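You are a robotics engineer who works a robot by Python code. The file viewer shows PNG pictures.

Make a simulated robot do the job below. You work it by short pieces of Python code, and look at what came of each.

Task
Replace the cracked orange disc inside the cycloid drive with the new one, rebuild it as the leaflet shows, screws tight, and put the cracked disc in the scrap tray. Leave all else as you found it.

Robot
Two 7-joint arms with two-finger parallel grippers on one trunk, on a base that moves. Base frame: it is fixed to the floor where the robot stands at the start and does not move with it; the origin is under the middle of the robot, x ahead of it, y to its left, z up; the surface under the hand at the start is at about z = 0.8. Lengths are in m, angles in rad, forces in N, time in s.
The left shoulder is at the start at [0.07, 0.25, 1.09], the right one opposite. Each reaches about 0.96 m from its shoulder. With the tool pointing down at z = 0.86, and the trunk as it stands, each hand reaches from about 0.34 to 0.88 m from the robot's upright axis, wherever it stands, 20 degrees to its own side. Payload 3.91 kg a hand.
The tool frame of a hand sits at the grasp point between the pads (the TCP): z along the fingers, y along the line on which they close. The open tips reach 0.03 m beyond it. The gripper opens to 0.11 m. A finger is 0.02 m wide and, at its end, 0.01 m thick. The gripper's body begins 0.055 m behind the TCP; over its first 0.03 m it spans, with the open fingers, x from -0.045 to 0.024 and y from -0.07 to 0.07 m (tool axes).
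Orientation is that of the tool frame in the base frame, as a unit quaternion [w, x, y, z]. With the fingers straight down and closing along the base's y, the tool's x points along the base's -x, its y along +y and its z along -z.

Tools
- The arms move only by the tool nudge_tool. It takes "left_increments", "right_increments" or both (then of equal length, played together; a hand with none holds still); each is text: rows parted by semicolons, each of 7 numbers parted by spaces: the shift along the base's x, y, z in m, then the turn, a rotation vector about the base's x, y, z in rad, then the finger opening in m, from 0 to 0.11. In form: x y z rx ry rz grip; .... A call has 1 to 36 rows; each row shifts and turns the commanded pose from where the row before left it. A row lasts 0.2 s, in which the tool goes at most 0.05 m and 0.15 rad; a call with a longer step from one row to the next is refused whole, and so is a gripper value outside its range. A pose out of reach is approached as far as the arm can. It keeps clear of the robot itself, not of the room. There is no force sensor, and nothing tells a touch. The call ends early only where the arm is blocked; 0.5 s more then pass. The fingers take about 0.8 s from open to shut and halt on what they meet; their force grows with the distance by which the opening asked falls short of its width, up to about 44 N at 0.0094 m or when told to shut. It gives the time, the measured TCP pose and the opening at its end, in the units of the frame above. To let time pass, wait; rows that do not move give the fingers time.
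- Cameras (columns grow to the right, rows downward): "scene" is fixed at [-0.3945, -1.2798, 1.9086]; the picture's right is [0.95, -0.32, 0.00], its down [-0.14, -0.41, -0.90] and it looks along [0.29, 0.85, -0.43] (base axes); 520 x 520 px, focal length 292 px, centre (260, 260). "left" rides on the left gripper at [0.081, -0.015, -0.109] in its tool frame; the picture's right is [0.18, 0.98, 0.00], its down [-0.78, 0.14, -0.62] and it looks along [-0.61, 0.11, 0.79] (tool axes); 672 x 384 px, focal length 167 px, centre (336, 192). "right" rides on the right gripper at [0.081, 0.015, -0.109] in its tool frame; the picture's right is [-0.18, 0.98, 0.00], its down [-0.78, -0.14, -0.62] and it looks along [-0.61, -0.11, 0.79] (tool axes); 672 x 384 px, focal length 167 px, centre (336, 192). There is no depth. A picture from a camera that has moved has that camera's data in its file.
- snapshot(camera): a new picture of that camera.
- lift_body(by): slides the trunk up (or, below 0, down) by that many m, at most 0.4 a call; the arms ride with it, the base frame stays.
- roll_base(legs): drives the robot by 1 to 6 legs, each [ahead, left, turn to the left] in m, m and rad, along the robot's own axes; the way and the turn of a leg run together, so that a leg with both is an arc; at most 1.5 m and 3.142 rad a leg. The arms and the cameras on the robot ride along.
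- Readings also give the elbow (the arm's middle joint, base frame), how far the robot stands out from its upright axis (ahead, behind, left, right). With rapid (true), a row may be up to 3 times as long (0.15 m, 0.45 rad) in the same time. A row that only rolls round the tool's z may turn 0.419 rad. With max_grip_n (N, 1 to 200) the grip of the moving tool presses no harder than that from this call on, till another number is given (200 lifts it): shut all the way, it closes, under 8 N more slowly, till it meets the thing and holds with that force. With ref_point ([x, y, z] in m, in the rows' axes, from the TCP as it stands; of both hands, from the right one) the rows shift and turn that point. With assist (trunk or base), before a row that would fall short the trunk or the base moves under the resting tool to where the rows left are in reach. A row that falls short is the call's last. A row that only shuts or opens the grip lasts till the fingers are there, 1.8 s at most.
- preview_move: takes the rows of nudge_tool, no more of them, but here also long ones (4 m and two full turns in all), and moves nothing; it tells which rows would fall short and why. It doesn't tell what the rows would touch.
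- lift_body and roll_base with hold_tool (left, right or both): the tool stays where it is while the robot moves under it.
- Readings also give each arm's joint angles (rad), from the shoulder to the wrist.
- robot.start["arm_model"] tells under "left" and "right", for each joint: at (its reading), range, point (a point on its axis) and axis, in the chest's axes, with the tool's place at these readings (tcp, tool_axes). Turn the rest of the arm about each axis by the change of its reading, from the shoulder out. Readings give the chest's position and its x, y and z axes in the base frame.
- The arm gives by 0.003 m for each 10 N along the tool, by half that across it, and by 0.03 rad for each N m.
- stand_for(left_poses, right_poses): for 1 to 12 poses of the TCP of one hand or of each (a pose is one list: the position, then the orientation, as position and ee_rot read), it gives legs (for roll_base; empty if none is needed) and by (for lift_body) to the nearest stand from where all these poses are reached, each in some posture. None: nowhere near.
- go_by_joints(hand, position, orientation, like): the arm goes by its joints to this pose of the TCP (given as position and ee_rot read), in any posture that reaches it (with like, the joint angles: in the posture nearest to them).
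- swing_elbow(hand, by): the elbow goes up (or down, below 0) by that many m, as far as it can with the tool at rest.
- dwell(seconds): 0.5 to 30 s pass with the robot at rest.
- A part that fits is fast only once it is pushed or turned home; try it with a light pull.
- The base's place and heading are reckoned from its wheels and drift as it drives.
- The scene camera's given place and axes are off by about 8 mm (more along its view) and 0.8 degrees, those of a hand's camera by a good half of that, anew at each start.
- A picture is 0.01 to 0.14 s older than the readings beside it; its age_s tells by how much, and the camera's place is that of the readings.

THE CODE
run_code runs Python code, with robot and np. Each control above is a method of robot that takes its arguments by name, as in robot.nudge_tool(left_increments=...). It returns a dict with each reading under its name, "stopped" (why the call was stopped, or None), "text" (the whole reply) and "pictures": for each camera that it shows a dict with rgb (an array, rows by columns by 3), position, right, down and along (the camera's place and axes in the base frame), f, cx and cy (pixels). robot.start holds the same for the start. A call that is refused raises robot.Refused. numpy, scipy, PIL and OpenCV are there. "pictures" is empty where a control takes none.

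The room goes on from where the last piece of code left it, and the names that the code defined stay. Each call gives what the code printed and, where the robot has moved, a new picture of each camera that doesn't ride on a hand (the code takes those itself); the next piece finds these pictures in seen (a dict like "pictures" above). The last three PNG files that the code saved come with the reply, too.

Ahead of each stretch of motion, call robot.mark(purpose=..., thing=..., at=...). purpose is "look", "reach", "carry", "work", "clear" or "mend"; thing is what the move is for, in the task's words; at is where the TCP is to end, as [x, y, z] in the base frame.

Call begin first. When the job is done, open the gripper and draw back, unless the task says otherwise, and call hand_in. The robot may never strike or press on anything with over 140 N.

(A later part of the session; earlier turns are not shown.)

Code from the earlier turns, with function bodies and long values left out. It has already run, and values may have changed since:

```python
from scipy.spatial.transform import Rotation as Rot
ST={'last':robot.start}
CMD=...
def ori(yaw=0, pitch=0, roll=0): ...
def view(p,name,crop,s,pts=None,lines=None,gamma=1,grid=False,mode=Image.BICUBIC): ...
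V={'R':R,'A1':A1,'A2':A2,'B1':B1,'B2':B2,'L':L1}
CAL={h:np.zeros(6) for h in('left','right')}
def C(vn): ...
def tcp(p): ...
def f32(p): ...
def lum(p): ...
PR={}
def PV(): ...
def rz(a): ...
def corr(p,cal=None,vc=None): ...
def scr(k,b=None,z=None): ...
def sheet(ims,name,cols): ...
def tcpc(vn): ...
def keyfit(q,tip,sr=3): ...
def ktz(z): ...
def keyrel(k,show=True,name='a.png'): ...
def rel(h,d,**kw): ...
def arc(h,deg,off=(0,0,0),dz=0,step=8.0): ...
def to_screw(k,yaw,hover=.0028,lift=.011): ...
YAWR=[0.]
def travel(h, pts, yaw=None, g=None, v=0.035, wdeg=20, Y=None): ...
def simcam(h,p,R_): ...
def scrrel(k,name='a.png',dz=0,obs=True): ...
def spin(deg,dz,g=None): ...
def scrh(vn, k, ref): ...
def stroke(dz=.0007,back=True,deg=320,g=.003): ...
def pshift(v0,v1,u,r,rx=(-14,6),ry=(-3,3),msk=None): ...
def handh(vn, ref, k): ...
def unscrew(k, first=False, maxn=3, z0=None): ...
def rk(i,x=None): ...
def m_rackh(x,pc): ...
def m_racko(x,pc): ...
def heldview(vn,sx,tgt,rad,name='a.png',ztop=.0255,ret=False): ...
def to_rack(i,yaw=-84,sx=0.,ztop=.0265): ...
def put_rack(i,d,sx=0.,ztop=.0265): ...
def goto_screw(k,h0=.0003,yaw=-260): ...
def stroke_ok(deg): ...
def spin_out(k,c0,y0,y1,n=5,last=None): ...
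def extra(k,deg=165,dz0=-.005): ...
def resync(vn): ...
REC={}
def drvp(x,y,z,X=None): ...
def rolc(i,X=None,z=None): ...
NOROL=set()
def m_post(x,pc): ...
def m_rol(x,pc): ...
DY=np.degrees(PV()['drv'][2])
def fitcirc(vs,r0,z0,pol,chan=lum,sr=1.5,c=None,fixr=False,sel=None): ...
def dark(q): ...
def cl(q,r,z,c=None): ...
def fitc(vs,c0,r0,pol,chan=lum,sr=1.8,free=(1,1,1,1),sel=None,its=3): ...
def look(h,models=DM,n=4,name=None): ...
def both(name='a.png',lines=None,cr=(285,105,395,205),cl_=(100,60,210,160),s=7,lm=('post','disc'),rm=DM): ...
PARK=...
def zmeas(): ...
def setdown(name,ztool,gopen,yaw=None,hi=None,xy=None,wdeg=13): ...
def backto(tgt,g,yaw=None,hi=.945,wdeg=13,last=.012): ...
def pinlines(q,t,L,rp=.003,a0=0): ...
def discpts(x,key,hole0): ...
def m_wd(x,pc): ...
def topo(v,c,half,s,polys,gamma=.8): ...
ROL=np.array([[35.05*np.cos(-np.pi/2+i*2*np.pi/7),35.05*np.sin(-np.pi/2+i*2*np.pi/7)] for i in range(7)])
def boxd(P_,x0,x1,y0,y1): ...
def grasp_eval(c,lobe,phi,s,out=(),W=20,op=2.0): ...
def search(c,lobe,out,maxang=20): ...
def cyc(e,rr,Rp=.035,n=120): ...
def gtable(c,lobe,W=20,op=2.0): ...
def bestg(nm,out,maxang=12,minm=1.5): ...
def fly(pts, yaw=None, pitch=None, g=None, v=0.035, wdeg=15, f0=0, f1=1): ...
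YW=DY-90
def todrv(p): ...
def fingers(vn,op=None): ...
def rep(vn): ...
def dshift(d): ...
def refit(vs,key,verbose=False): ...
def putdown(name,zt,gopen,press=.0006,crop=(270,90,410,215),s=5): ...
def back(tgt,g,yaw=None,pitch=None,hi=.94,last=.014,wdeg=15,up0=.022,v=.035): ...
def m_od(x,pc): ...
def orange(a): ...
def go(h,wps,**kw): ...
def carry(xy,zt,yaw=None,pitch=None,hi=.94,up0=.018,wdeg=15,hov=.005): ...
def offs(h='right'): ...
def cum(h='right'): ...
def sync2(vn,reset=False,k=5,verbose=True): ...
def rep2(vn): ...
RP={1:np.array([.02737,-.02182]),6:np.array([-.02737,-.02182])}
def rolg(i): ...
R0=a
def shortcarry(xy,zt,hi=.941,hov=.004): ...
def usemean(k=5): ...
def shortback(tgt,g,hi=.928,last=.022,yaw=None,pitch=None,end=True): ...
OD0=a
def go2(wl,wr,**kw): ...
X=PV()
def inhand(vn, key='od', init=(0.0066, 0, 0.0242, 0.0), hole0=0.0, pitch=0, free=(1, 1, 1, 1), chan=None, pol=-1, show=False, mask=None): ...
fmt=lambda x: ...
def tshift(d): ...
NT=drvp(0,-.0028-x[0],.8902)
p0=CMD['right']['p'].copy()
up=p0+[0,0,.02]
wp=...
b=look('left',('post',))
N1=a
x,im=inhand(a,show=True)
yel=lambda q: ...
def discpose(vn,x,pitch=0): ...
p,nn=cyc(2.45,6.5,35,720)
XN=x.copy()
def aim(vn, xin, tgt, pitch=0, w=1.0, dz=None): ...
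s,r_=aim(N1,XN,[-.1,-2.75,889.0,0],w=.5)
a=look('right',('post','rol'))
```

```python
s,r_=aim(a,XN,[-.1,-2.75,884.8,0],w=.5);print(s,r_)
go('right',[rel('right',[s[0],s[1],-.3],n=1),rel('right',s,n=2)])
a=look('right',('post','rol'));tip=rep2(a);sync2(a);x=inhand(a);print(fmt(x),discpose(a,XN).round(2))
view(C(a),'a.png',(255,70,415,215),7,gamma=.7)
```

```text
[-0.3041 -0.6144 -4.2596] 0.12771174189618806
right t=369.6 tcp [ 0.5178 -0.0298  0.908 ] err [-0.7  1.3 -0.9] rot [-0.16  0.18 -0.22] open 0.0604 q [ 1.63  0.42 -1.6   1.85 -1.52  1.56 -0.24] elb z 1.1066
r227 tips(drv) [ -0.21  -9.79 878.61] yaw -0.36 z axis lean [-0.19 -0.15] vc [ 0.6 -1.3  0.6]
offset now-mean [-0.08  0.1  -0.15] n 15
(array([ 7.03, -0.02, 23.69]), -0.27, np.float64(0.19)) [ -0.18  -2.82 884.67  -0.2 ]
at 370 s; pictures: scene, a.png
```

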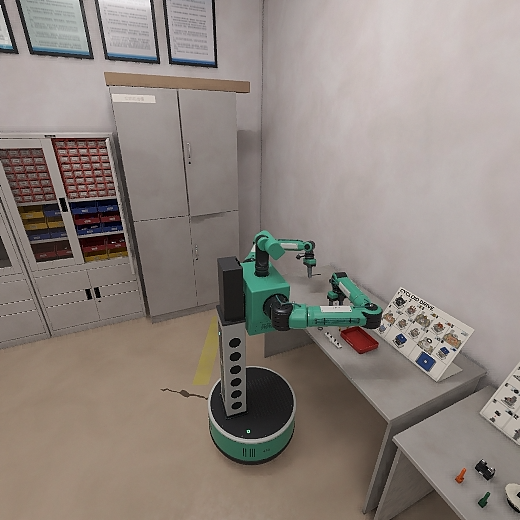

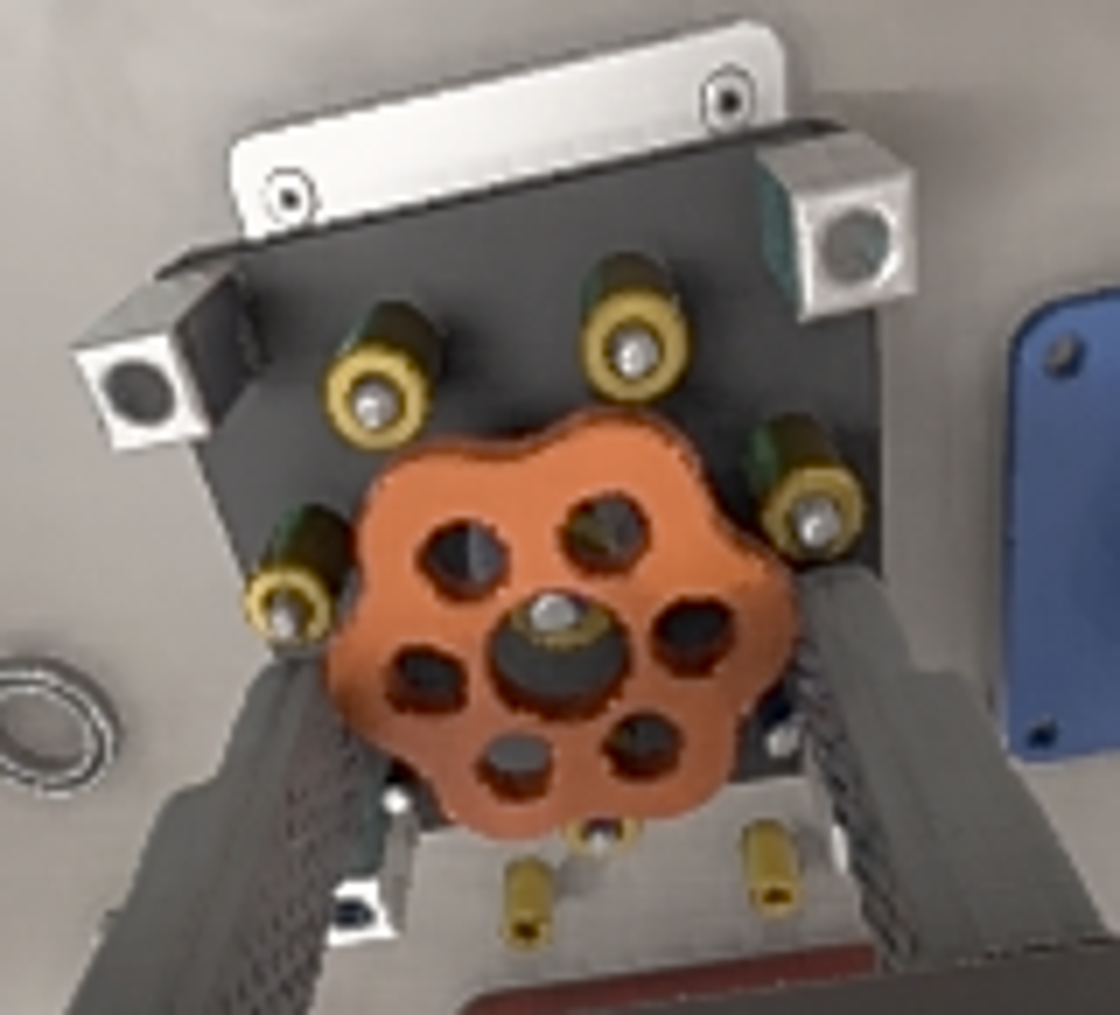

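```python
s,r_=aim(a,XN,[-.1,-2.8,871.2,0],w=.5);print(s,r_);YAWR[0]+=.1
go('right',[rel('right',[s[0],s[1],-9],R=ori(YAWR[0]),n=2),rel('right',s,n=2)])
a=look('right',('post','rol'));tip=rep2(a);sync2(a);x=inhand(a);print(fmt(x),discpose(a,XN).round(2))
view(C(a),'a.png',(255,70,415,215),7,gamma=.7)
```

```text
[  0.0318   0.0807 -13.5462] 0.19784943843362754
right t=370.8 tcp [ 0.5185 -0.0307  0.8963] err [0.1 0.3 1.1] rot [-0.26  0.16 -0.24] open 0.0604 q [ 1.61  0.42 -1.61  1.85 -1.55  1.54 -0.23] elb z 1.0971
r228 tips(drv) [ -0.24  -9.19 866.07] yaw -0.3 z axis lean [-0.18 -0.24] vc [-0.3  0.3 -0.2]
offset now-mean [-0.15  0.61  0.77] n 16
(array([ 6.97, -0.08, 23.59]), -0.12, np.float64(0.16)) [ -0.22  -2.22 872.13  -0.14]
at 371 s; pictures: scene, a.png
```

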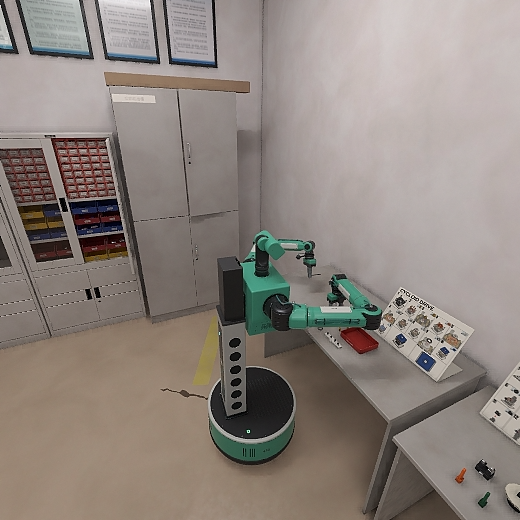

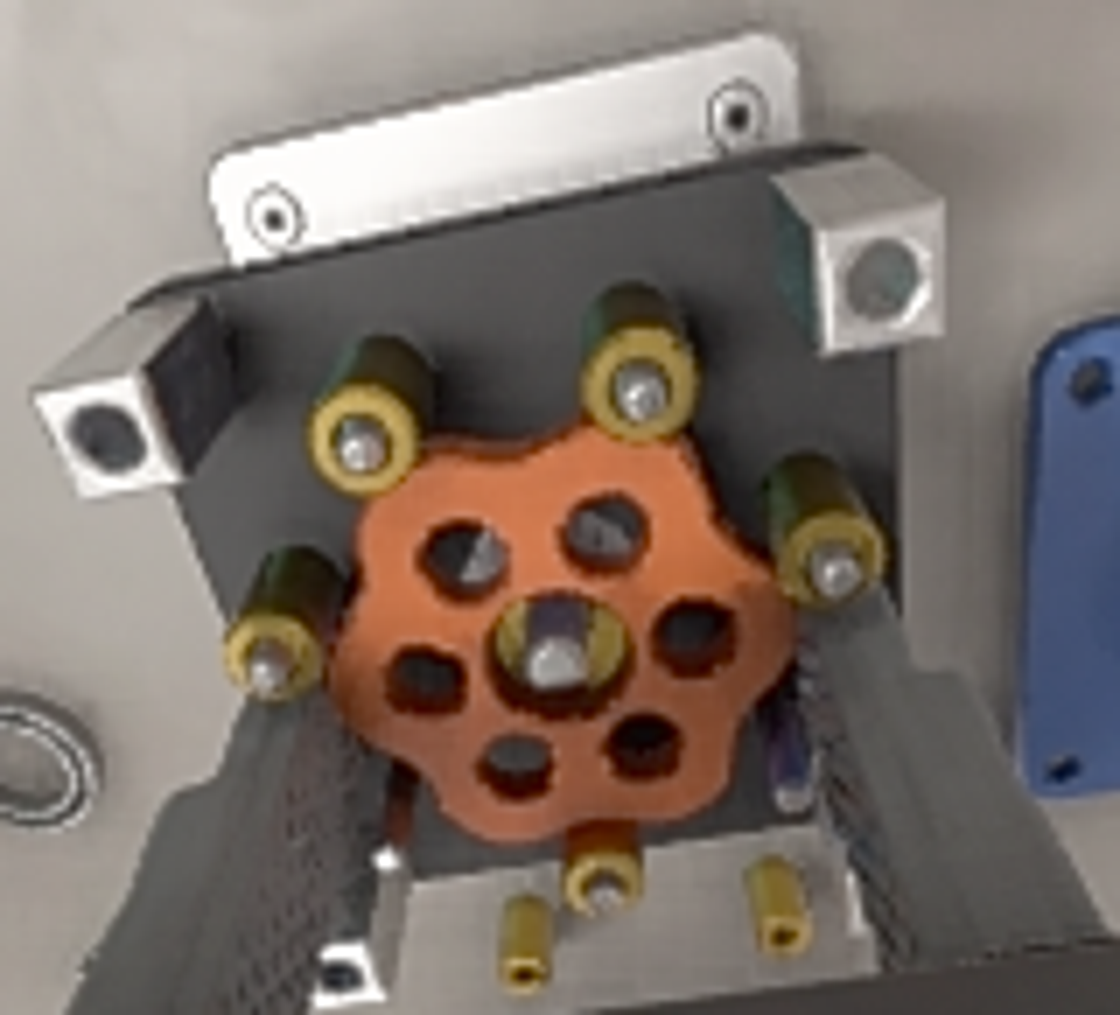

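```python
s,r_=aim(a,XN,[-.1,-2.85,865.4,0],w=.7);print(s,r_)
go('right',[rel('right',[s[0],s[1],0],n=1),rel('right',s,n=3)])
a=look('right',('post','rol'));b=look('left',('post',));tip=rep2(a);sync2(a);x=inhand(a);print(fmt(x),discpose(a,x).round(2))
sheet([np.array(view(C(v),None,(280,115,395,205),7,gamma=.8)) for v in(REC['old']['seat'][0],a)],'a.png',1)
view(C(b),'b.png',(80,55,180,155),10,gamma=.7)
```

```text
[ 0.1343 -0.4335 -6.4963] 0.1396175348801403
right t=372.1 tcp [ 0.5171 -0.0293  0.89  ] err [-1.4  2.2  1.2] rot [-0.17  0.1  -0.23] open 0.0604 q [ 1.6   0.42 -1.62  1.85 -1.56  1.53 -0.23] elb z 1.0967
r229 tips(drv) [ -0.64  -9.47 859.43] yaw -0.28 z axis lean [-0.11 -0.17] vc [ 0.7 -1.5 -0.6]
offset now-mean [-0.45  0.53  0.56] n 17
(array([ 7.02, -0.11, 23.51]), -0.25, np.float64(0.16)) [ -0.7   -2.43 865.9   -0.03]
at 372 s; pictures: scene, a.png, b.png
```

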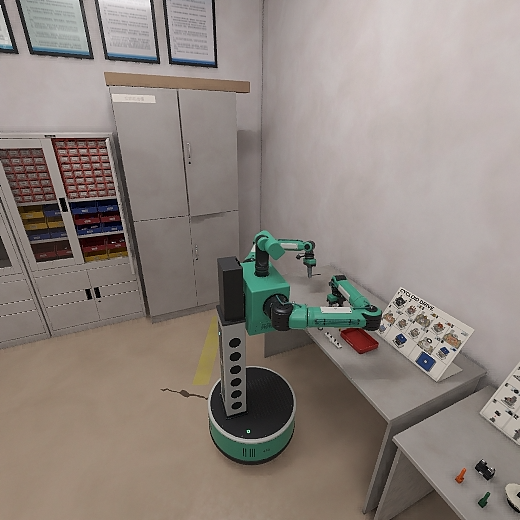

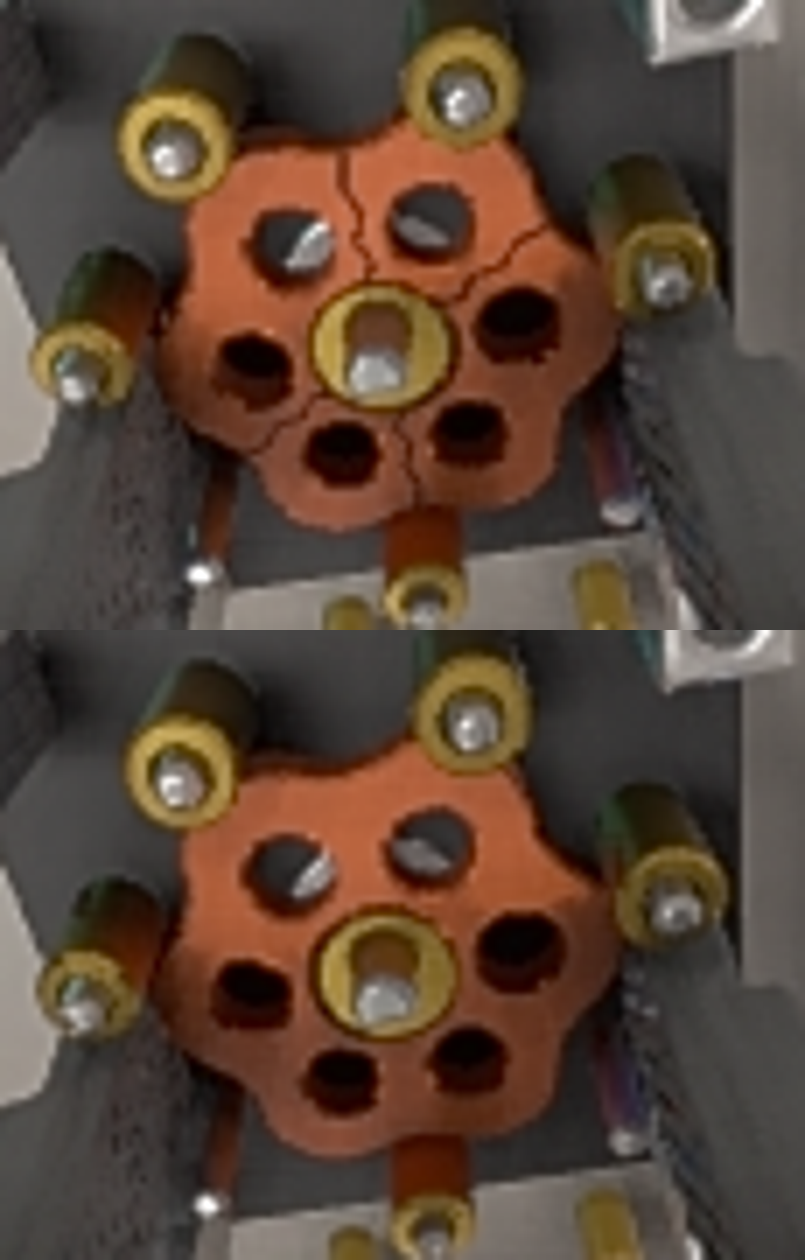

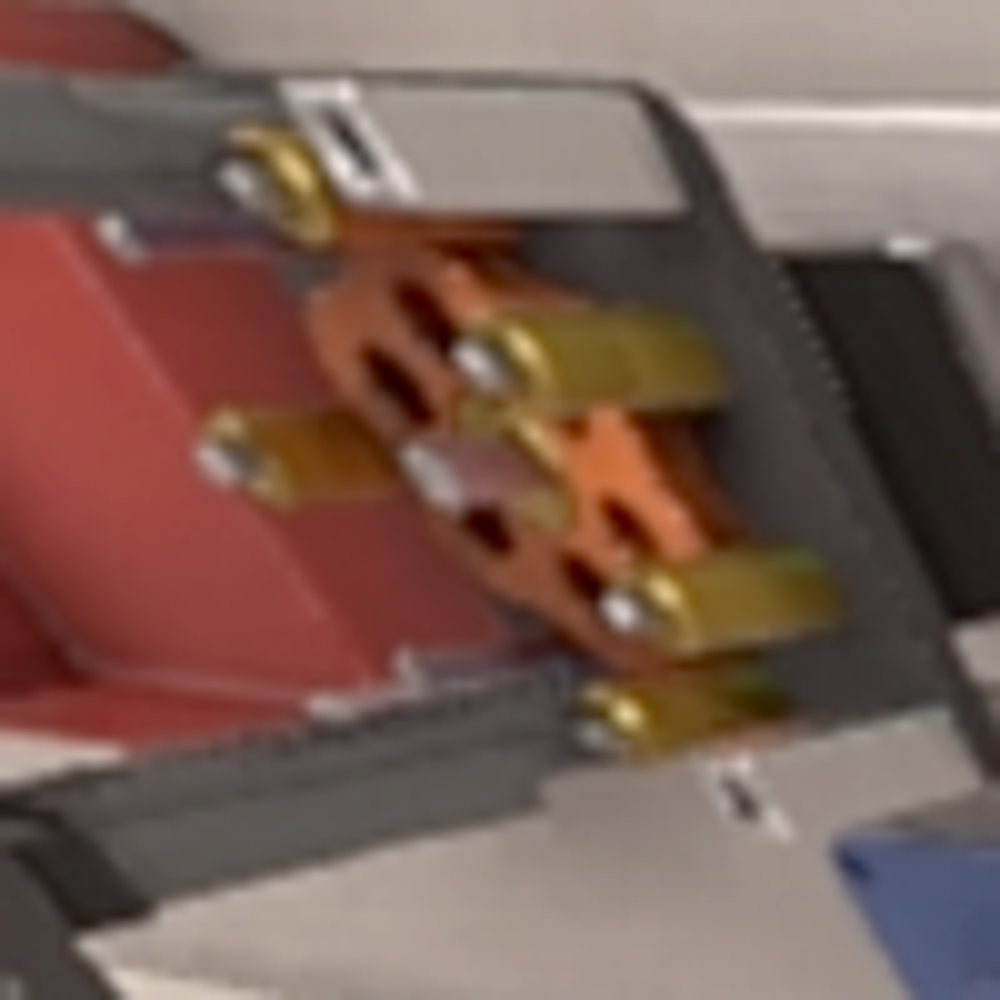

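```python
robot.mark(purpose='clear',thing='new orange disc',at=list(CMD['right']['p']+[0,0,.03]))
go('right',[rel('right',dshift([.3,-.2,0]),n=1),dict(g=.068,n=1),rel('right',dshift([.3,-.4,10]),n=1),rel('right',dshift([.3,-.4,31]),n=2)])
a=look('right',('post','rol','od'));tip=rep2(a);sync2(a);N2=a
r=refit([a],'od');print('od',todrv([*r[:2],r[3]])*1e3,np.degrees(r[2]-X['drv'][2]))
view(C(a),'a.png',(255,70,415,215),7,gamma=.7)
for k in('rol1','rol6'): print(REC[k]['park'])
```

```text
right t=373.7 tcp [ 0.5182 -0.0306  0.9202] err [-0.4  1.1  0.4] rot [-0.22  0.17 -0.23] open 0.0677 q [ 1.63  0.42 -1.6   1.85 -1.52  1.56 -0.24] elb z 1.1166
r231 tips(drv) [  0.14  -9.91 889.98] yaw -0.25 z axis lean [-0.18 -0.21] vc [ 0.4 -0.5 -0.3]
offset now-mean [ 0.03  0.26 -0.04] n 18
od [ -0.3365  -3.3339 863.9841] -0.20338089710387663
{'v': 'r209', 'cmd': array([ 0.556 , -0.117 ,  0.8393]), 'yaw': np.float64(-84.23021092327087), 'pit': 0, 'open': 'r210', 'p': array([ 0.556 , -0.1175,  0.8387])}
{'v': 'r201', 'cmd': array([ 0.5   , -0.123 ,  0.8427]), 'yaw': np.float64(-84.23021092327087), 'pit': 0, 'open': 'r202', 'p': array([ 0.4996, -0.1217,  0.842 ])}
at 374 s; pictures: scene, a.png
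```

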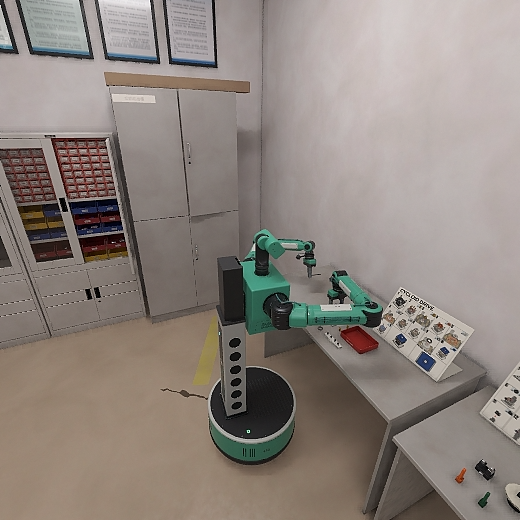

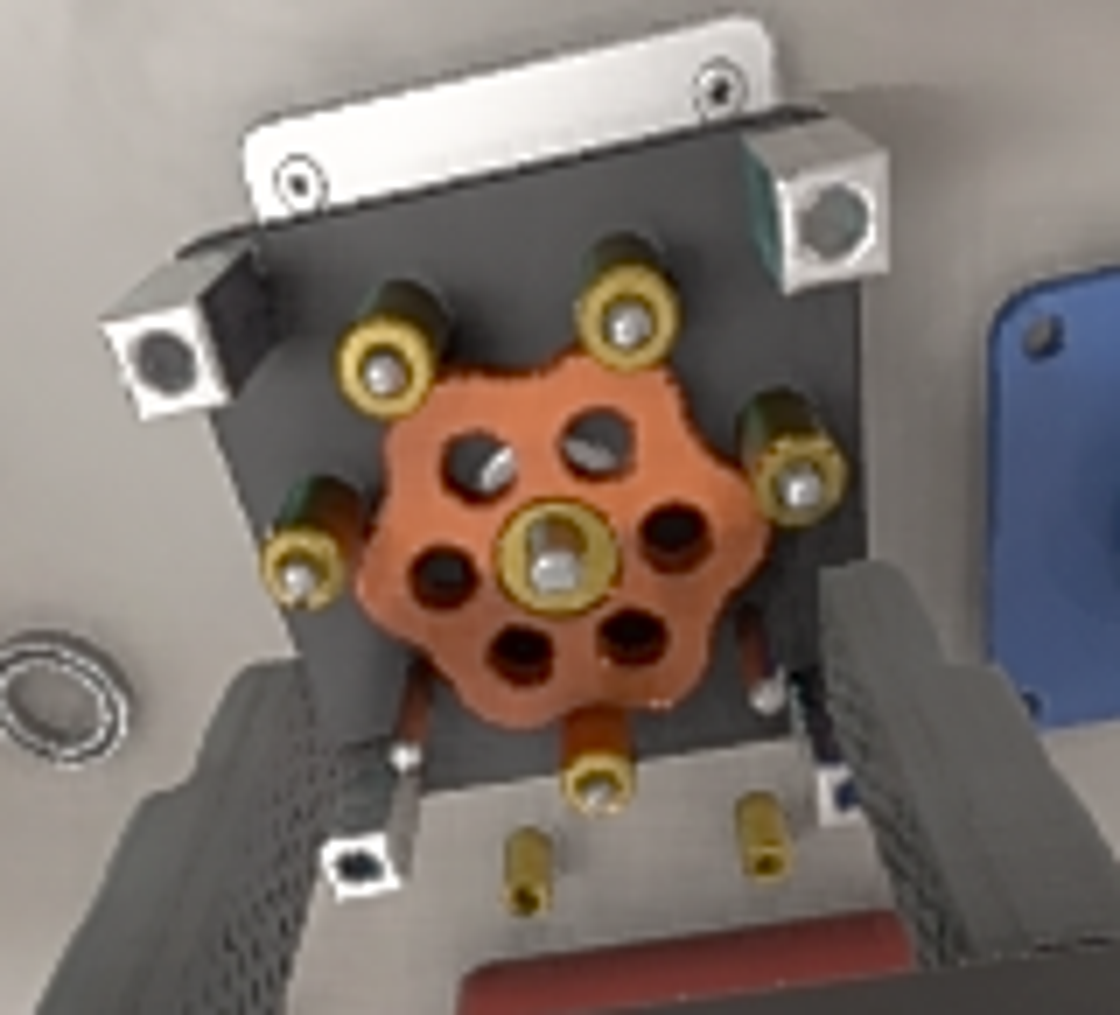

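```python
def rolin(vn,ztool=.0199,x0=-.0045):
    # the roller's top in the hand frame, at a given depth
    q=corr(V[vn],CAL['right'],np.zeros(6));t,Rt=tcp(V[vn]);c0=t+Rt.apply([x0,0,ztool])
    best=None;img=f32(q);yl=img[...,0]+img[...,1]-2*img[...,2]
    c=fitc([q],c0,.0059,-1,chan=lambda q_:lum(q_),free=(1,1,0,0),sr=2.2,its=4,sel=lambda s_:(s_<-.1)*1.)
    h=fitc([q],c,.0033,1,chan=lambda q_:lum(q_),free=(1,1,0,1),sr=1.3)
    return np.round(Rt.inv().apply(c[:3]-t)*1e3,2),np.round(Rt.inv().apply(h[:3]-t)*1e3,2),round(h[3]*1e3,2)
for v in('r198','r200','r201','r202','r207','r209','r210'):
    if v in V: print(v,rolin(v,.0209 if v<'r203' else .0199))
def toroller(k,z):
    tgt=np.r_[PARK[k],z]+[0,.0003,0];p0=CMD['right']['p'].copy()
    robot.mark(purpose='reach',thing='brass roller',at=list(tgt))
    wp=fly([np.r_[p0[:2]*.85+tgt[:2]*.15,.927],np.r_[p0[:2]*.25+tgt[:2]*.75,.925],np.r_[tgt[:2],.90],tgt+[0,0,.025]],yaw=YW,g=.020,v=.03)+[dict(p=tgt+[0,0,.012],n=1),dict(p=tgt,n=2)]
    go('right',wp,rapid=True)
toroller('rol1',.8415)
a=look('right',());print(rolin(a),zmeas())
sheet([np.array(view(V[v],None,(300,135,380,215),7,gamma=.8)) for v in(REC['rol1']['park']['open'],a)],'a.png',2)
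```

```text
Traceback (most recent call last):
  File "code143", line 9, in <module>
    if v in V: print(v,rolin(v,.0209 if v<'r203' else .0199))
                       ~~~~~^^^^^^^^^^^^^^^^^^^^^^^^^^^^^^^^
  File "code143", line 6, in rolin
    h=fitc([q],c,.0033,1,chan=lambda q_:lum(q_),free=(1,1,0,1),sr=1.3)
  File "code87", line 14, in fitc
    x=x+d*1e-3
      ~^~~~~~~
ValueError: operands could not be broadcast together with shapes (5,) (4,)
at 374 s; pictures: none, as the robot has not moved
```

```python
def rolin(vn,ztool=.0199,x0=-.0045):
    q=corr(V[vn],CAL['right'],np.zeros(6));t,Rt=tcp(V[vn]);c0=t+Rt.apply([x0,0,ztool])
    h=fitc([q],c0,.0033,1,free=(1,1,0,0),sr=1.8,its=4)
    h=fitc([q],h[:3],.0033,1,free=(1,1,0,1),sr=1.3)
    return np.round(Rt.inv().apply(h[:3]-t)*1e3,2),round(h[3]*1e3,2)
for v in('r198','r200','r201','r202','r207','r209','r210'):
    if v in V: print(v,rolin(v,.0209 if v<'r203' else .0199))
def toroller(k,z):
    tgt=np.r_[PARK[k],z]+[0,.0003,0];p0=CMD['right']['p'].copy()
    robot.mark(purpose='reach',thing='brass roller',at=list(tgt))
    wp=fly([np.r_[p0[:2]*.85+tgt[:2]*.15,.927],np.r_[p0[:2]*.25+tgt[:2]*.75,.925],np.r_[tgt[:2],.90],tgt+[0,0,.025]],yaw=YW,g=.020,v=.03)+[dict(p=tgt+[0,0,.012],n=1),dict(p=tgt,n=2)]
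    go('right',wp,rapid=True)
toroller('rol1',.8415)
a=look('right',());print(rolin(a),zmeas())
sheet([np.array(view(V[v],None,(300,135,380,215),7,gamma=.8)) for v in(REC['rol1']['park']['open'],a)],'a.png',2)
```

```text
r198 (array([-5.45, -0.06, 20.9 ]), np.float64(3.24))
r200 (array([-5.42, -0.11, 20.9 ]), np.float64(3.31))
r201 (array([-5.46, -0.11, 20.9 ]), np.float64(3.27))
r202 (array([-6.1 , -0.18, 20.91]), np.float64(3.27))
r207 (array([-4.72, -0.1 , 19.9 ]), np.float64(3.28))
r209 (array([-4.85, -0.23, 19.9 ]), np.float64(3.44))
r210 (array([-6.1 , -0.03, 19.9 ]), np.float64(3.43))
right t=375.7 tcp [ 0.5555 -0.116   0.8426] err [-0.5  0.7  1.1] rot [ 0.04  0.12 -0.32] open 0.0201 q [ 1.51  0.6  -1.65  1.82 -1.65  1.47 -0.43] elb z 1.0697
(array([-5.96, -0.09, 19.9 ]), np.float64(3.32)) 0.8420799231006715
at 376 s; pictures: scene, a.png
```

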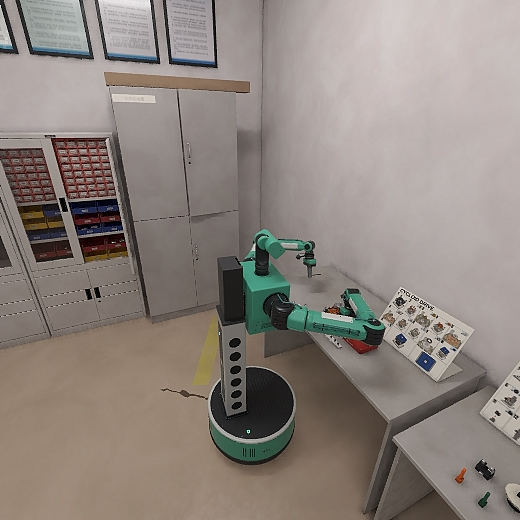

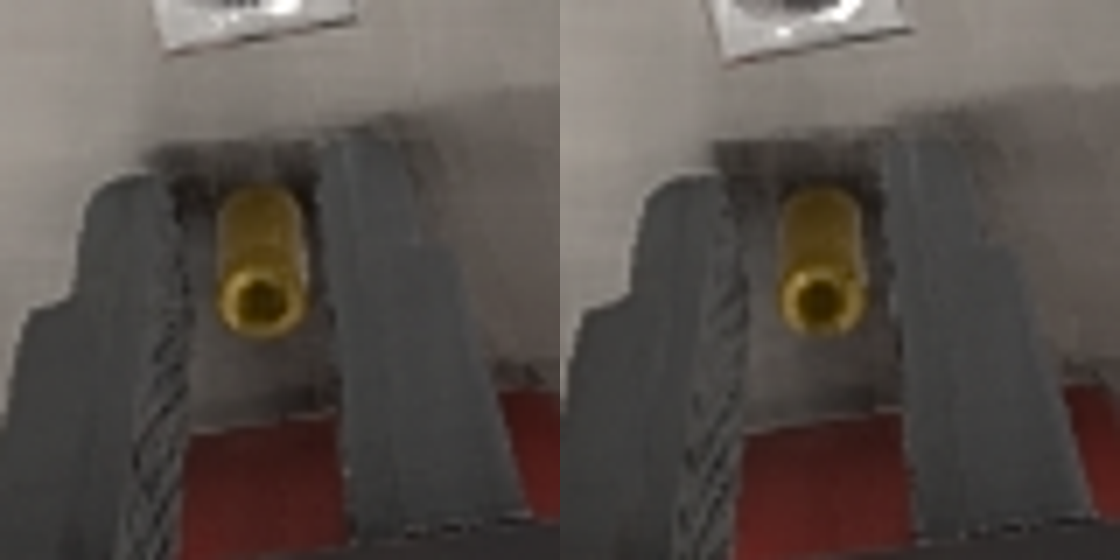

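```python
def pickroller(k,i,shift):
    go('right',[rel('right',shift,g=.0065,n=1),dict(n=3)])
    a=look('right',('post',));zs=[zmeas(),CMD['right']['p'][2]];dep=np.mean([zs[0],zs[0],zs[1]])-.8213
    xin=rolin(a,dep)[0]/1e3;print('z',zs,'in hand',xin*1e3);REC[k]['pick']=a;REC[k]['xin']=xin
    assert .009<ST['move']['right_opening']<.013
    T=drvp(RP[i][0]-xin[1],RP[i][1]-xin[0],.8793+dep);p0=CMD['right']['p'].copy()
    robot.mark(purpose='carry',thing='brass roller',at=list(T))
    up=p0+[0,0,.02];CMD['right']['p']=up;hi=.8863+.021+dep+.008
    wp=[dict(p=up,n=1)]+fly([p0+[0,0,.07],np.r_[p0[:2]*.85+T[:2]*.15,hi-.003],np.r_[p0[:2]*.3+T[:2]*.7,hi+.002],np.r_[T[:2],hi]],v=.03)+[dict(p=T+[0,0,.027],n=2)]
    CMD['right']['p']=p0;go('right',wp,rapid=True)
    a=look('right',('post','rol','od'));b=look('left',('post',));rep2(a);sync2(a)
    t,Rt=tcpc(a);print('now in hand',rolin(a,dep),'top',np.round(todrv(t+Rt.apply(xin))*1e3,2),'bottom',np.round(todrv(t+Rt.apply(xin+[0,0,.021]))*1e3,2))
    return a,b
PR['od'][0][:]=[*drvp(-.0003,-.0026,0)[:2],np.radians(DY-.2),.8655]
a,b=pickroller('rol1',1,[0,-1.5,-.3])
sheet([np.array(view(C(v),None,(300,135,380,215),7,gamma=.8)) for v in(REC['rol1']['up'][0][1],a)],'a.png',2)
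view(C(b),'b.png',(70,75,150,145),12,gamma=.7)
```

```text
right t=376.6 tcp [ 0.5565 -0.1172  0.8432] err [0.5 1.  2. ] rot [ 0.03  0.24 -0.36] open 0.0109 q [ 1.51  0.6  -1.65  1.82 -1.65  1.47 -0.44] elb z 1.0687
z [np.float64(0.8426941351971551), np.float64(0.8412000000000001)] in hand [-6.48 -0.42 20.9 ]
right t=378.7 tcp [ 0.546  -0.0313  0.9269] err [-0.6  2.6 -0.3] rot [ 0.04  0.2  -0.41] open 0.0109 q [ 1.64  0.41 -1.59  1.76 -1.5   1.57 -0.31] elb z 1.1177
r234 tips(drv) [ 28.13 -14.63 897.43] yaw -0.4 z axis lean [-0.19  0.04] vc [ 0.9 -1.8  0.5]
offset now-mean [0.34 0.54 0.1 ] n 19
now in hand (array([-6.47, -0.11, 20.89]), np.float64(3.31)) top [ 27.7  -21.11 906.53] bottom [ 27.63 -21.1  885.53]
at 379 s; pictures: scene, a.png, b.png
```

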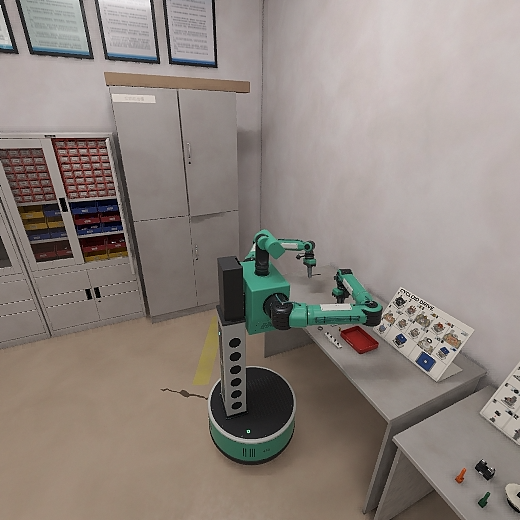

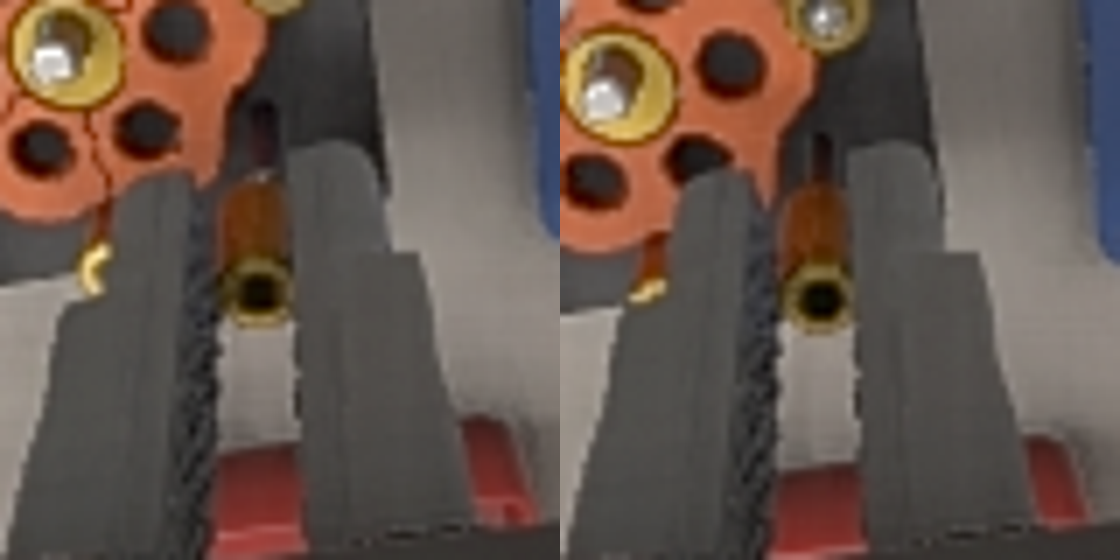

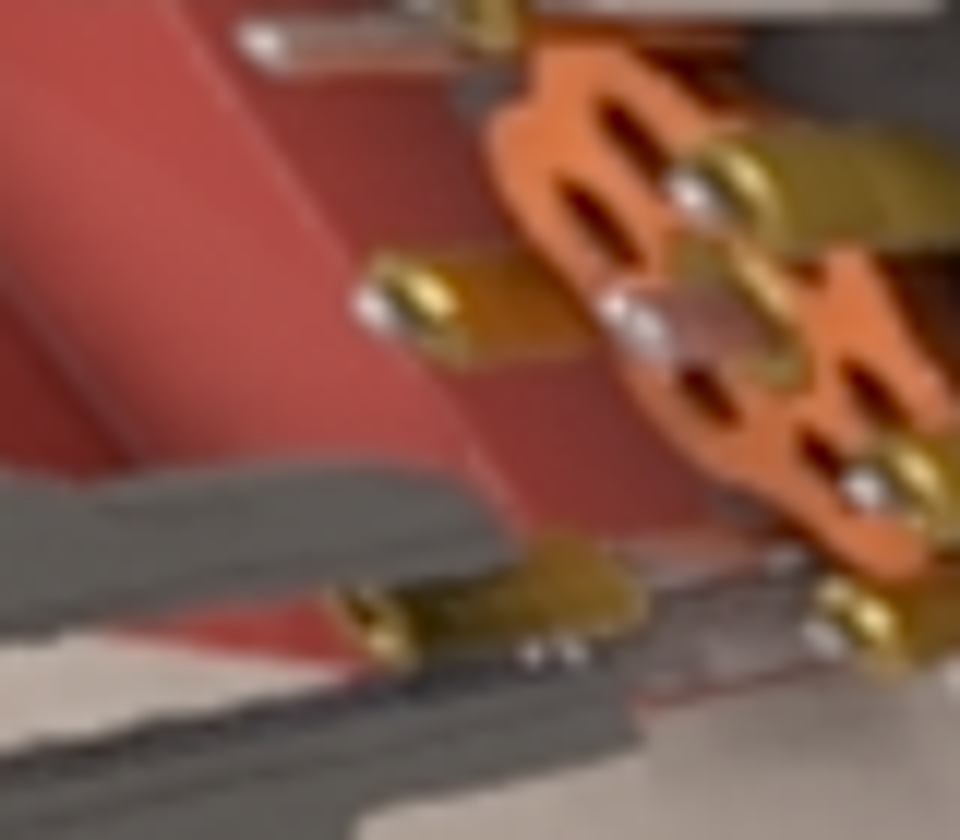

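```python
def rolpose(a,k):
    t,Rt=tcpc(a);dep=REC[k]['xin'][2];xin=rolin(a,dep,REC[k]['xin'][0])[0]/1e3
    return todrv(t+Rt.apply(xin+[0,0,.021]))*1e3,xin
def thread(a,k,tgt,w=.6):
    bt,xin=rolpose(a,k);own=(tcpc(a)[0]-CMD['right']['p'])*1e3;s=dshift(np.array(tgt)-bt)+own*(1-w);print('shift',s.round(2))
    go('right',[rel('right',[s[0],s[1],-1],n=1),rel('right',s,n=2)])
    a=look('right',('post','rol','od'));rep2(a);sync2(a);bt,xin=rolpose(a,k);print('bottom',bt.round(2),xin*1e3);return a,bt
a,bt=thread(a,'rol1',[27.55,-22.1,876.5])
view(C(a),'a.png',(300,135,380,215),9,gamma=.8)
```

```text
shift [-0.15 -0.81 -8.99]
right t=379.5 tcp [ 0.5463 -0.0325  0.9175] err [-0.2  2.  -0.8] rot [ 0.02  0.28 -0.32] open 0.0109 q [ 1.63  0.41 -1.6   1.77 -1.52  1.56 -0.31] elb z 1.1143
r236 tips(drv) [ 27.71 -15.79 888.74] yaw -0.3 z axis lean [-0.28  0.02] vc [ 0.4 -1.7  1.2]
offset now-mean [0.22 0.02 0.2 ] n 20
bottom [ 27.49 -22.21 876.84] [-6.42 -0.13 20.9 ]
at 380 s; pictures: scene, a.png
```

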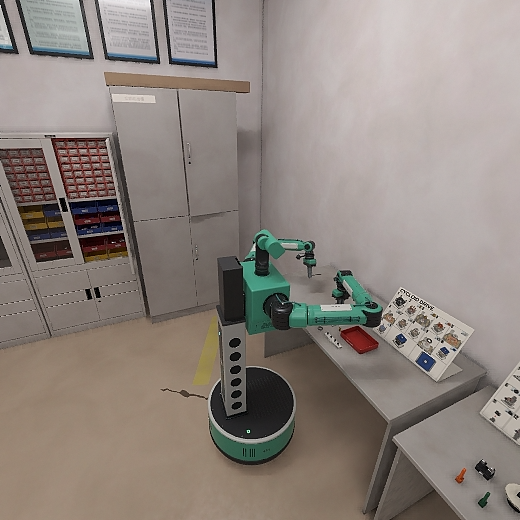

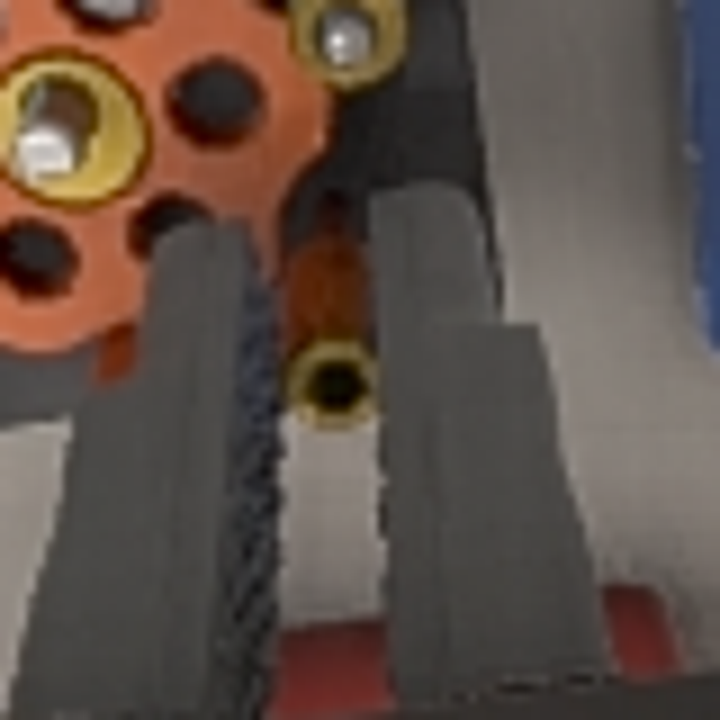

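```python
def slide(a,k,tgt):
    bt,xin=rolpose(a,k);own=(tcpc(a)[0]-CMD['right']['p'])*1e3;s=dshift(np.array(tgt)-bt)+own*.4;print('shift',s.round(2))
    go('right',[rel('right',[s[0],s[1],-8],n=1),rel('right',s,n=3)])
    a=look('right',('post','rol','od'));tip=rep2(a);sync2(a);t,Rt=tcpc(a);print('bottom',(todrv(t+Rt.apply(xin+[0,0,.021]))*1e3).round(2));return a
a=slide(a,'rol1',[27.55,-22.15,858.2])
sheet([np.array(view(C(v),None,(300,135,380,215),7,gamma=.8)) for v in(REC['rol1']['seat'][0],a)],'a.png',2)
```

```text
shift [  0.15   0.07 -18.56]
right t=380.7 tcp [ 0.5469 -0.0339  0.9002] err [0.2 0.4 0.2] rot [-0.06  0.21 -0.23] open 0.0109 q [ 1.61  0.41 -1.61  1.77 -1.54  1.54 -0.31] elb z 1.1056
r237 tips(drv) [ 27.66 -15.86 869.96] yaw -0.24 z axis lean [-0.22 -0.04] vc [-0.2 -0.5 -0.2]
offset now-mean [-0.   -0.12  0.03] n 21
bottom [ 27.46 -22.29 858.07]
at 381 s; pictures: scene, a.png
```

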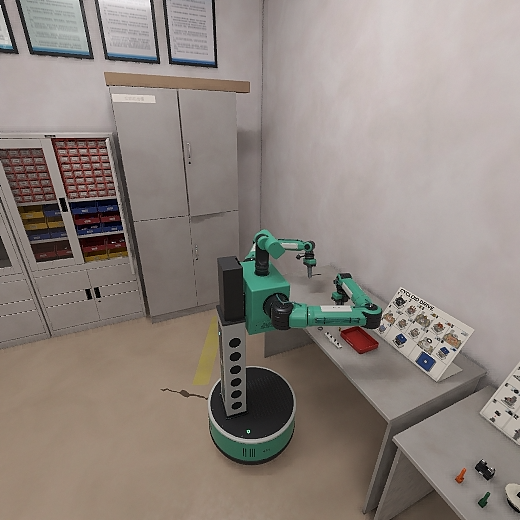

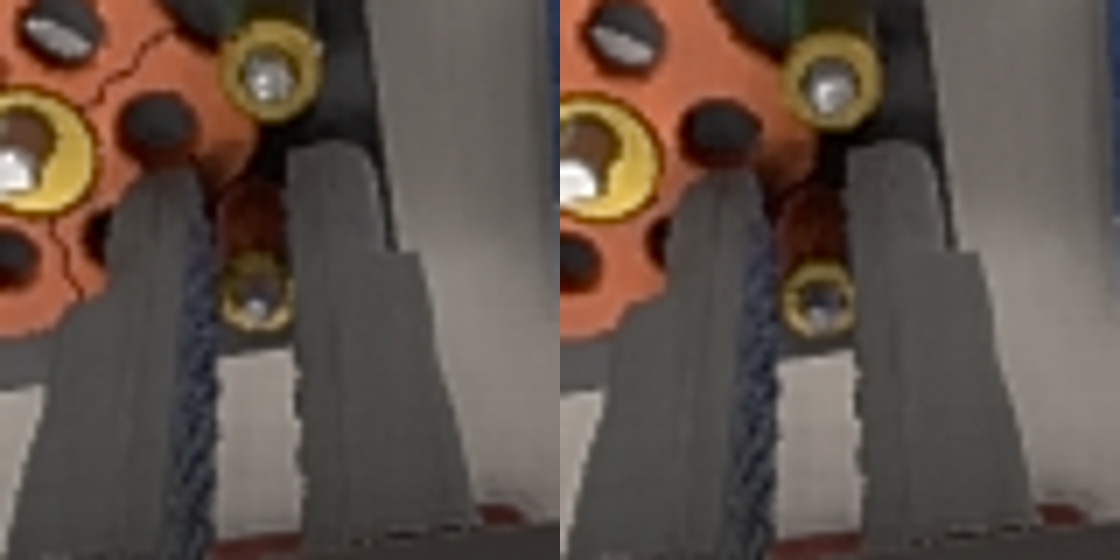

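```python
robot.mark(purpose='clear',thing='brass roller',at=list(CMD['right']['p']+[0,0,.021]))
go('right',[dict(g=.019,n=1),rel('right',[0,0,21],n=2)],quiet=True)
NOROL.discard(1)
PARK['rol6']=PARK['rol6']+[0,-.0015]
toroller('rol6',.8418)
a=look('right',());print(rolin(a,zmeas()-.8213),zmeas())
sheet([np.array(view(V[v],None,(300,135,380,215),7,gamma=.8)) for v in(REC['rol6']['park']['open'],a)],'a.png',2)
```

```text
right t=383.9 tcp [ 0.5023 -0.1255  0.8408] err [ 2.3 -1.3 -1. ] rot [-0.14  0.1  -0.15] open 0.0205 q [ 1.53  0.66 -1.68  2.   -1.65  1.47 -0.32] elb z 1.0743
(array([-3.48, -1.47, 19.81]), np.float64(3.3)) 0.8411085636773294
at 384 s; pictures: scene, a.png
```

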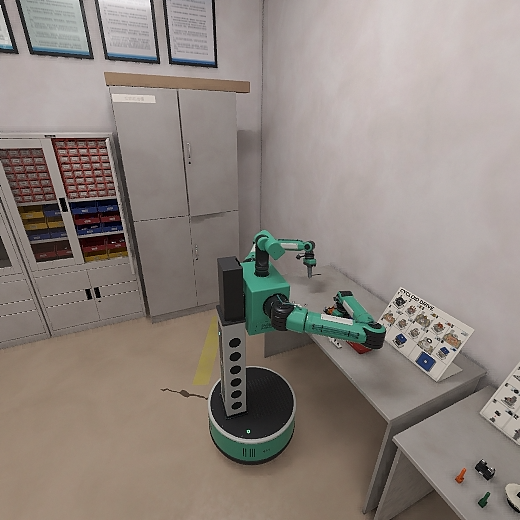

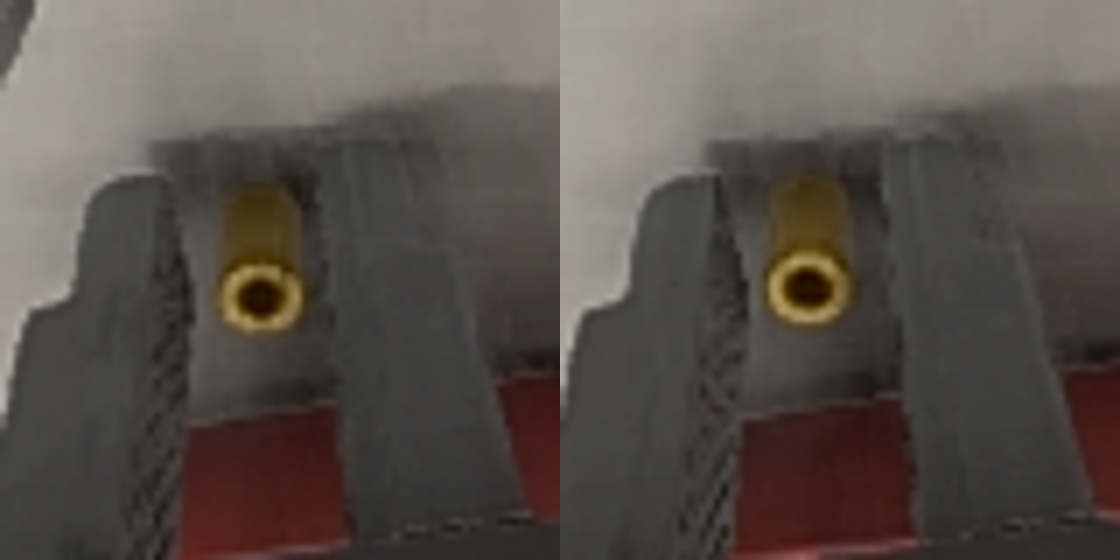

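```python
a,b=pickroller('rol6',6,tshift([1.0,-1.3,-.3]))
sheet([np.array(view(C(v),None,(300,135,380,215),7,gamma=.8)) for v in(REC['rol6']['up'][0][1],a)],'a.png',2)
view(C(b),'b.png',(60,50,140,120),12,gamma=.7)
r=refit([a],'od');print('od',todrv([*r[:2],r[3]])*1e3,np.degrees(r[2]-X['drv'][2]))
```

```text
right t=384.8 tcp [ 0.4999 -0.1231  0.8423] err [1.3 0.2 0.2] rot [-0.1   0.2  -0.26] open 0.0109 q [ 1.53  0.66 -1.68  2.01 -1.65  1.47 -0.31] elb z 1.0743
z [np.float64(0.8416310414147841), np.float64(0.8421)] in hand [-4.04 -0.31 20.49]
right t=386.9 tcp [ 0.4926 -0.0406  0.9265] err [ 0.3  1.2 -0.3] rot [-0.1   0.24 -0.23] open 0.0109 q [ 1.66  0.46 -1.6   1.94 -1.49  1.56 -0.19] elb z 1.1243
r240 tips(drv) [-26.63 -18.36 896.9 ] yaw -0.22 z axis lean [-0.26 -0.1 ] vc [ 0.3 -1.7  0.4]
offset now-mean [ 0.38 -0.41  0.11] n 22
now in hand (array([-4.02, -0.22, 20.49]), np.float64(3.26)) top [-26.92 -22.39 906.42] bottom [-27.01 -22.42 885.42]
od [ -0.0515  -3.0994 863.853 ] -0.07193781459240083
at 387 s; pictures: scene, a.png, b.png
```

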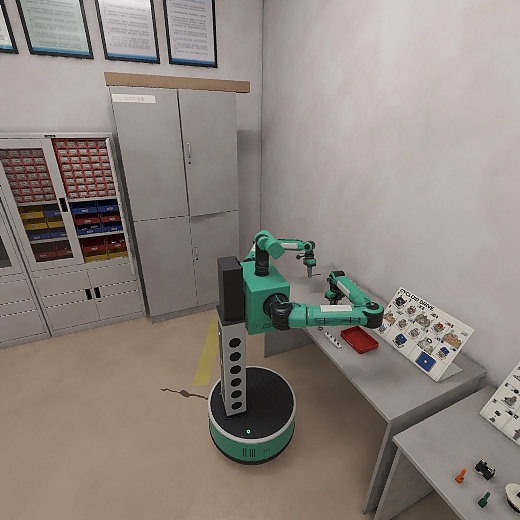

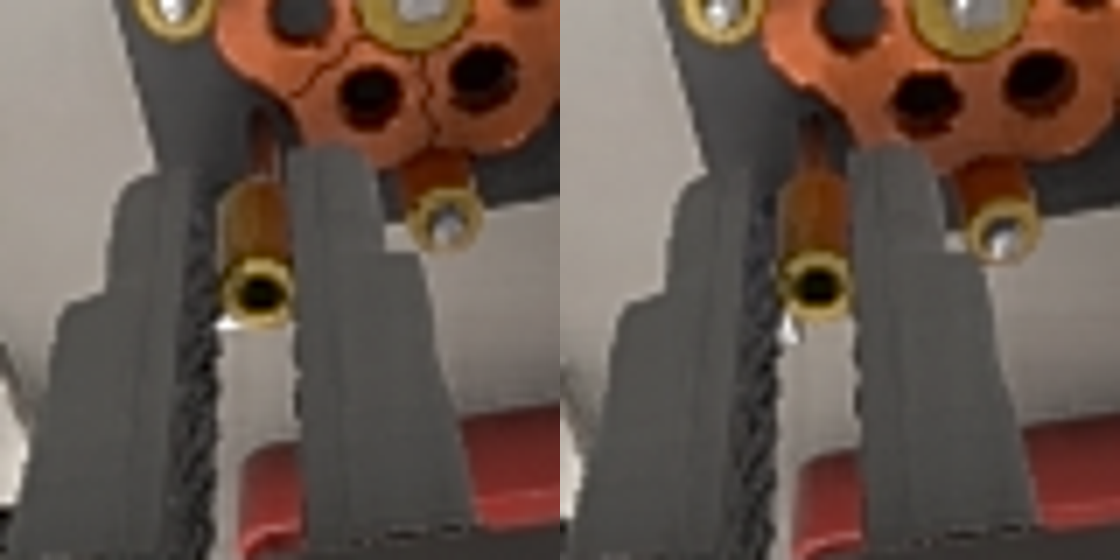

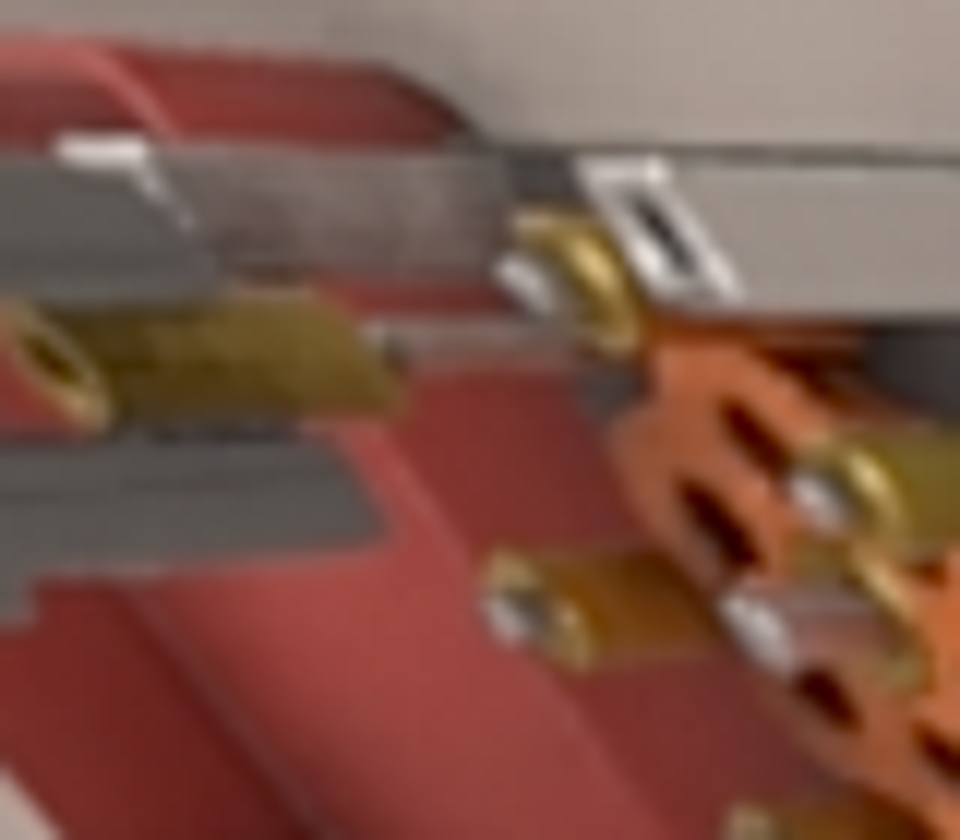

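```python
a,bt=thread(a,'rol6',[-27.7,-22.2,876.5])
assert bt[2]<877.8
a=slide(a,'rol6',[-27.75,-22.25,858.2])
sheet([np.array(view(C(v),None,(300,135,380,215),7,gamma=.8)) for v in(REC['rol6']['seat'][0],a)],'a.png',2)
```

```text
shift [-0.69 -0.   -8.68]
right t=387.8 tcp [ 0.4923 -0.042   0.918 ] err [ 0.5 -0.2 -0.1] rot [-0.2   0.13 -0.25] open 0.0109 q [ 1.65  0.46 -1.61  1.94 -1.51  1.55 -0.18] elb z 1.1181
r242 tips(drv) [-27.65 -18.22 887.86] yaw -0.25 z axis lean [-0.16 -0.19] vc [-0.4 -0.1 -0.1]
offset now-mean [-0.05 -0.27 -0.26] n 23
bottom [-27.94 -22.27 876.39] [-4.01 -0.24 20.49]
shift [  0.17  -0.07 -18.29]
right t=389.0 tcp [ 0.4927 -0.0418  0.899 ] err [ 0.6  0.2 -0.8] rot [-0.2   0.23 -0.21] open 0.0109 q [ 1.62  0.46 -1.62  1.95 -1.54  1.53 -0.18] elb z 1.1057
r243 tips(drv) [-27.5  -18.49 869.3 ] yaw -0.21 z axis lean [-0.27 -0.17] vc [-0.5 -0.6  0.3]
offset now-mean [ 0.03 -0.27 -0.44] n 24
bottom [-27.81 -22.54 857.82]
at 389 s; pictures: scene, a.png
```

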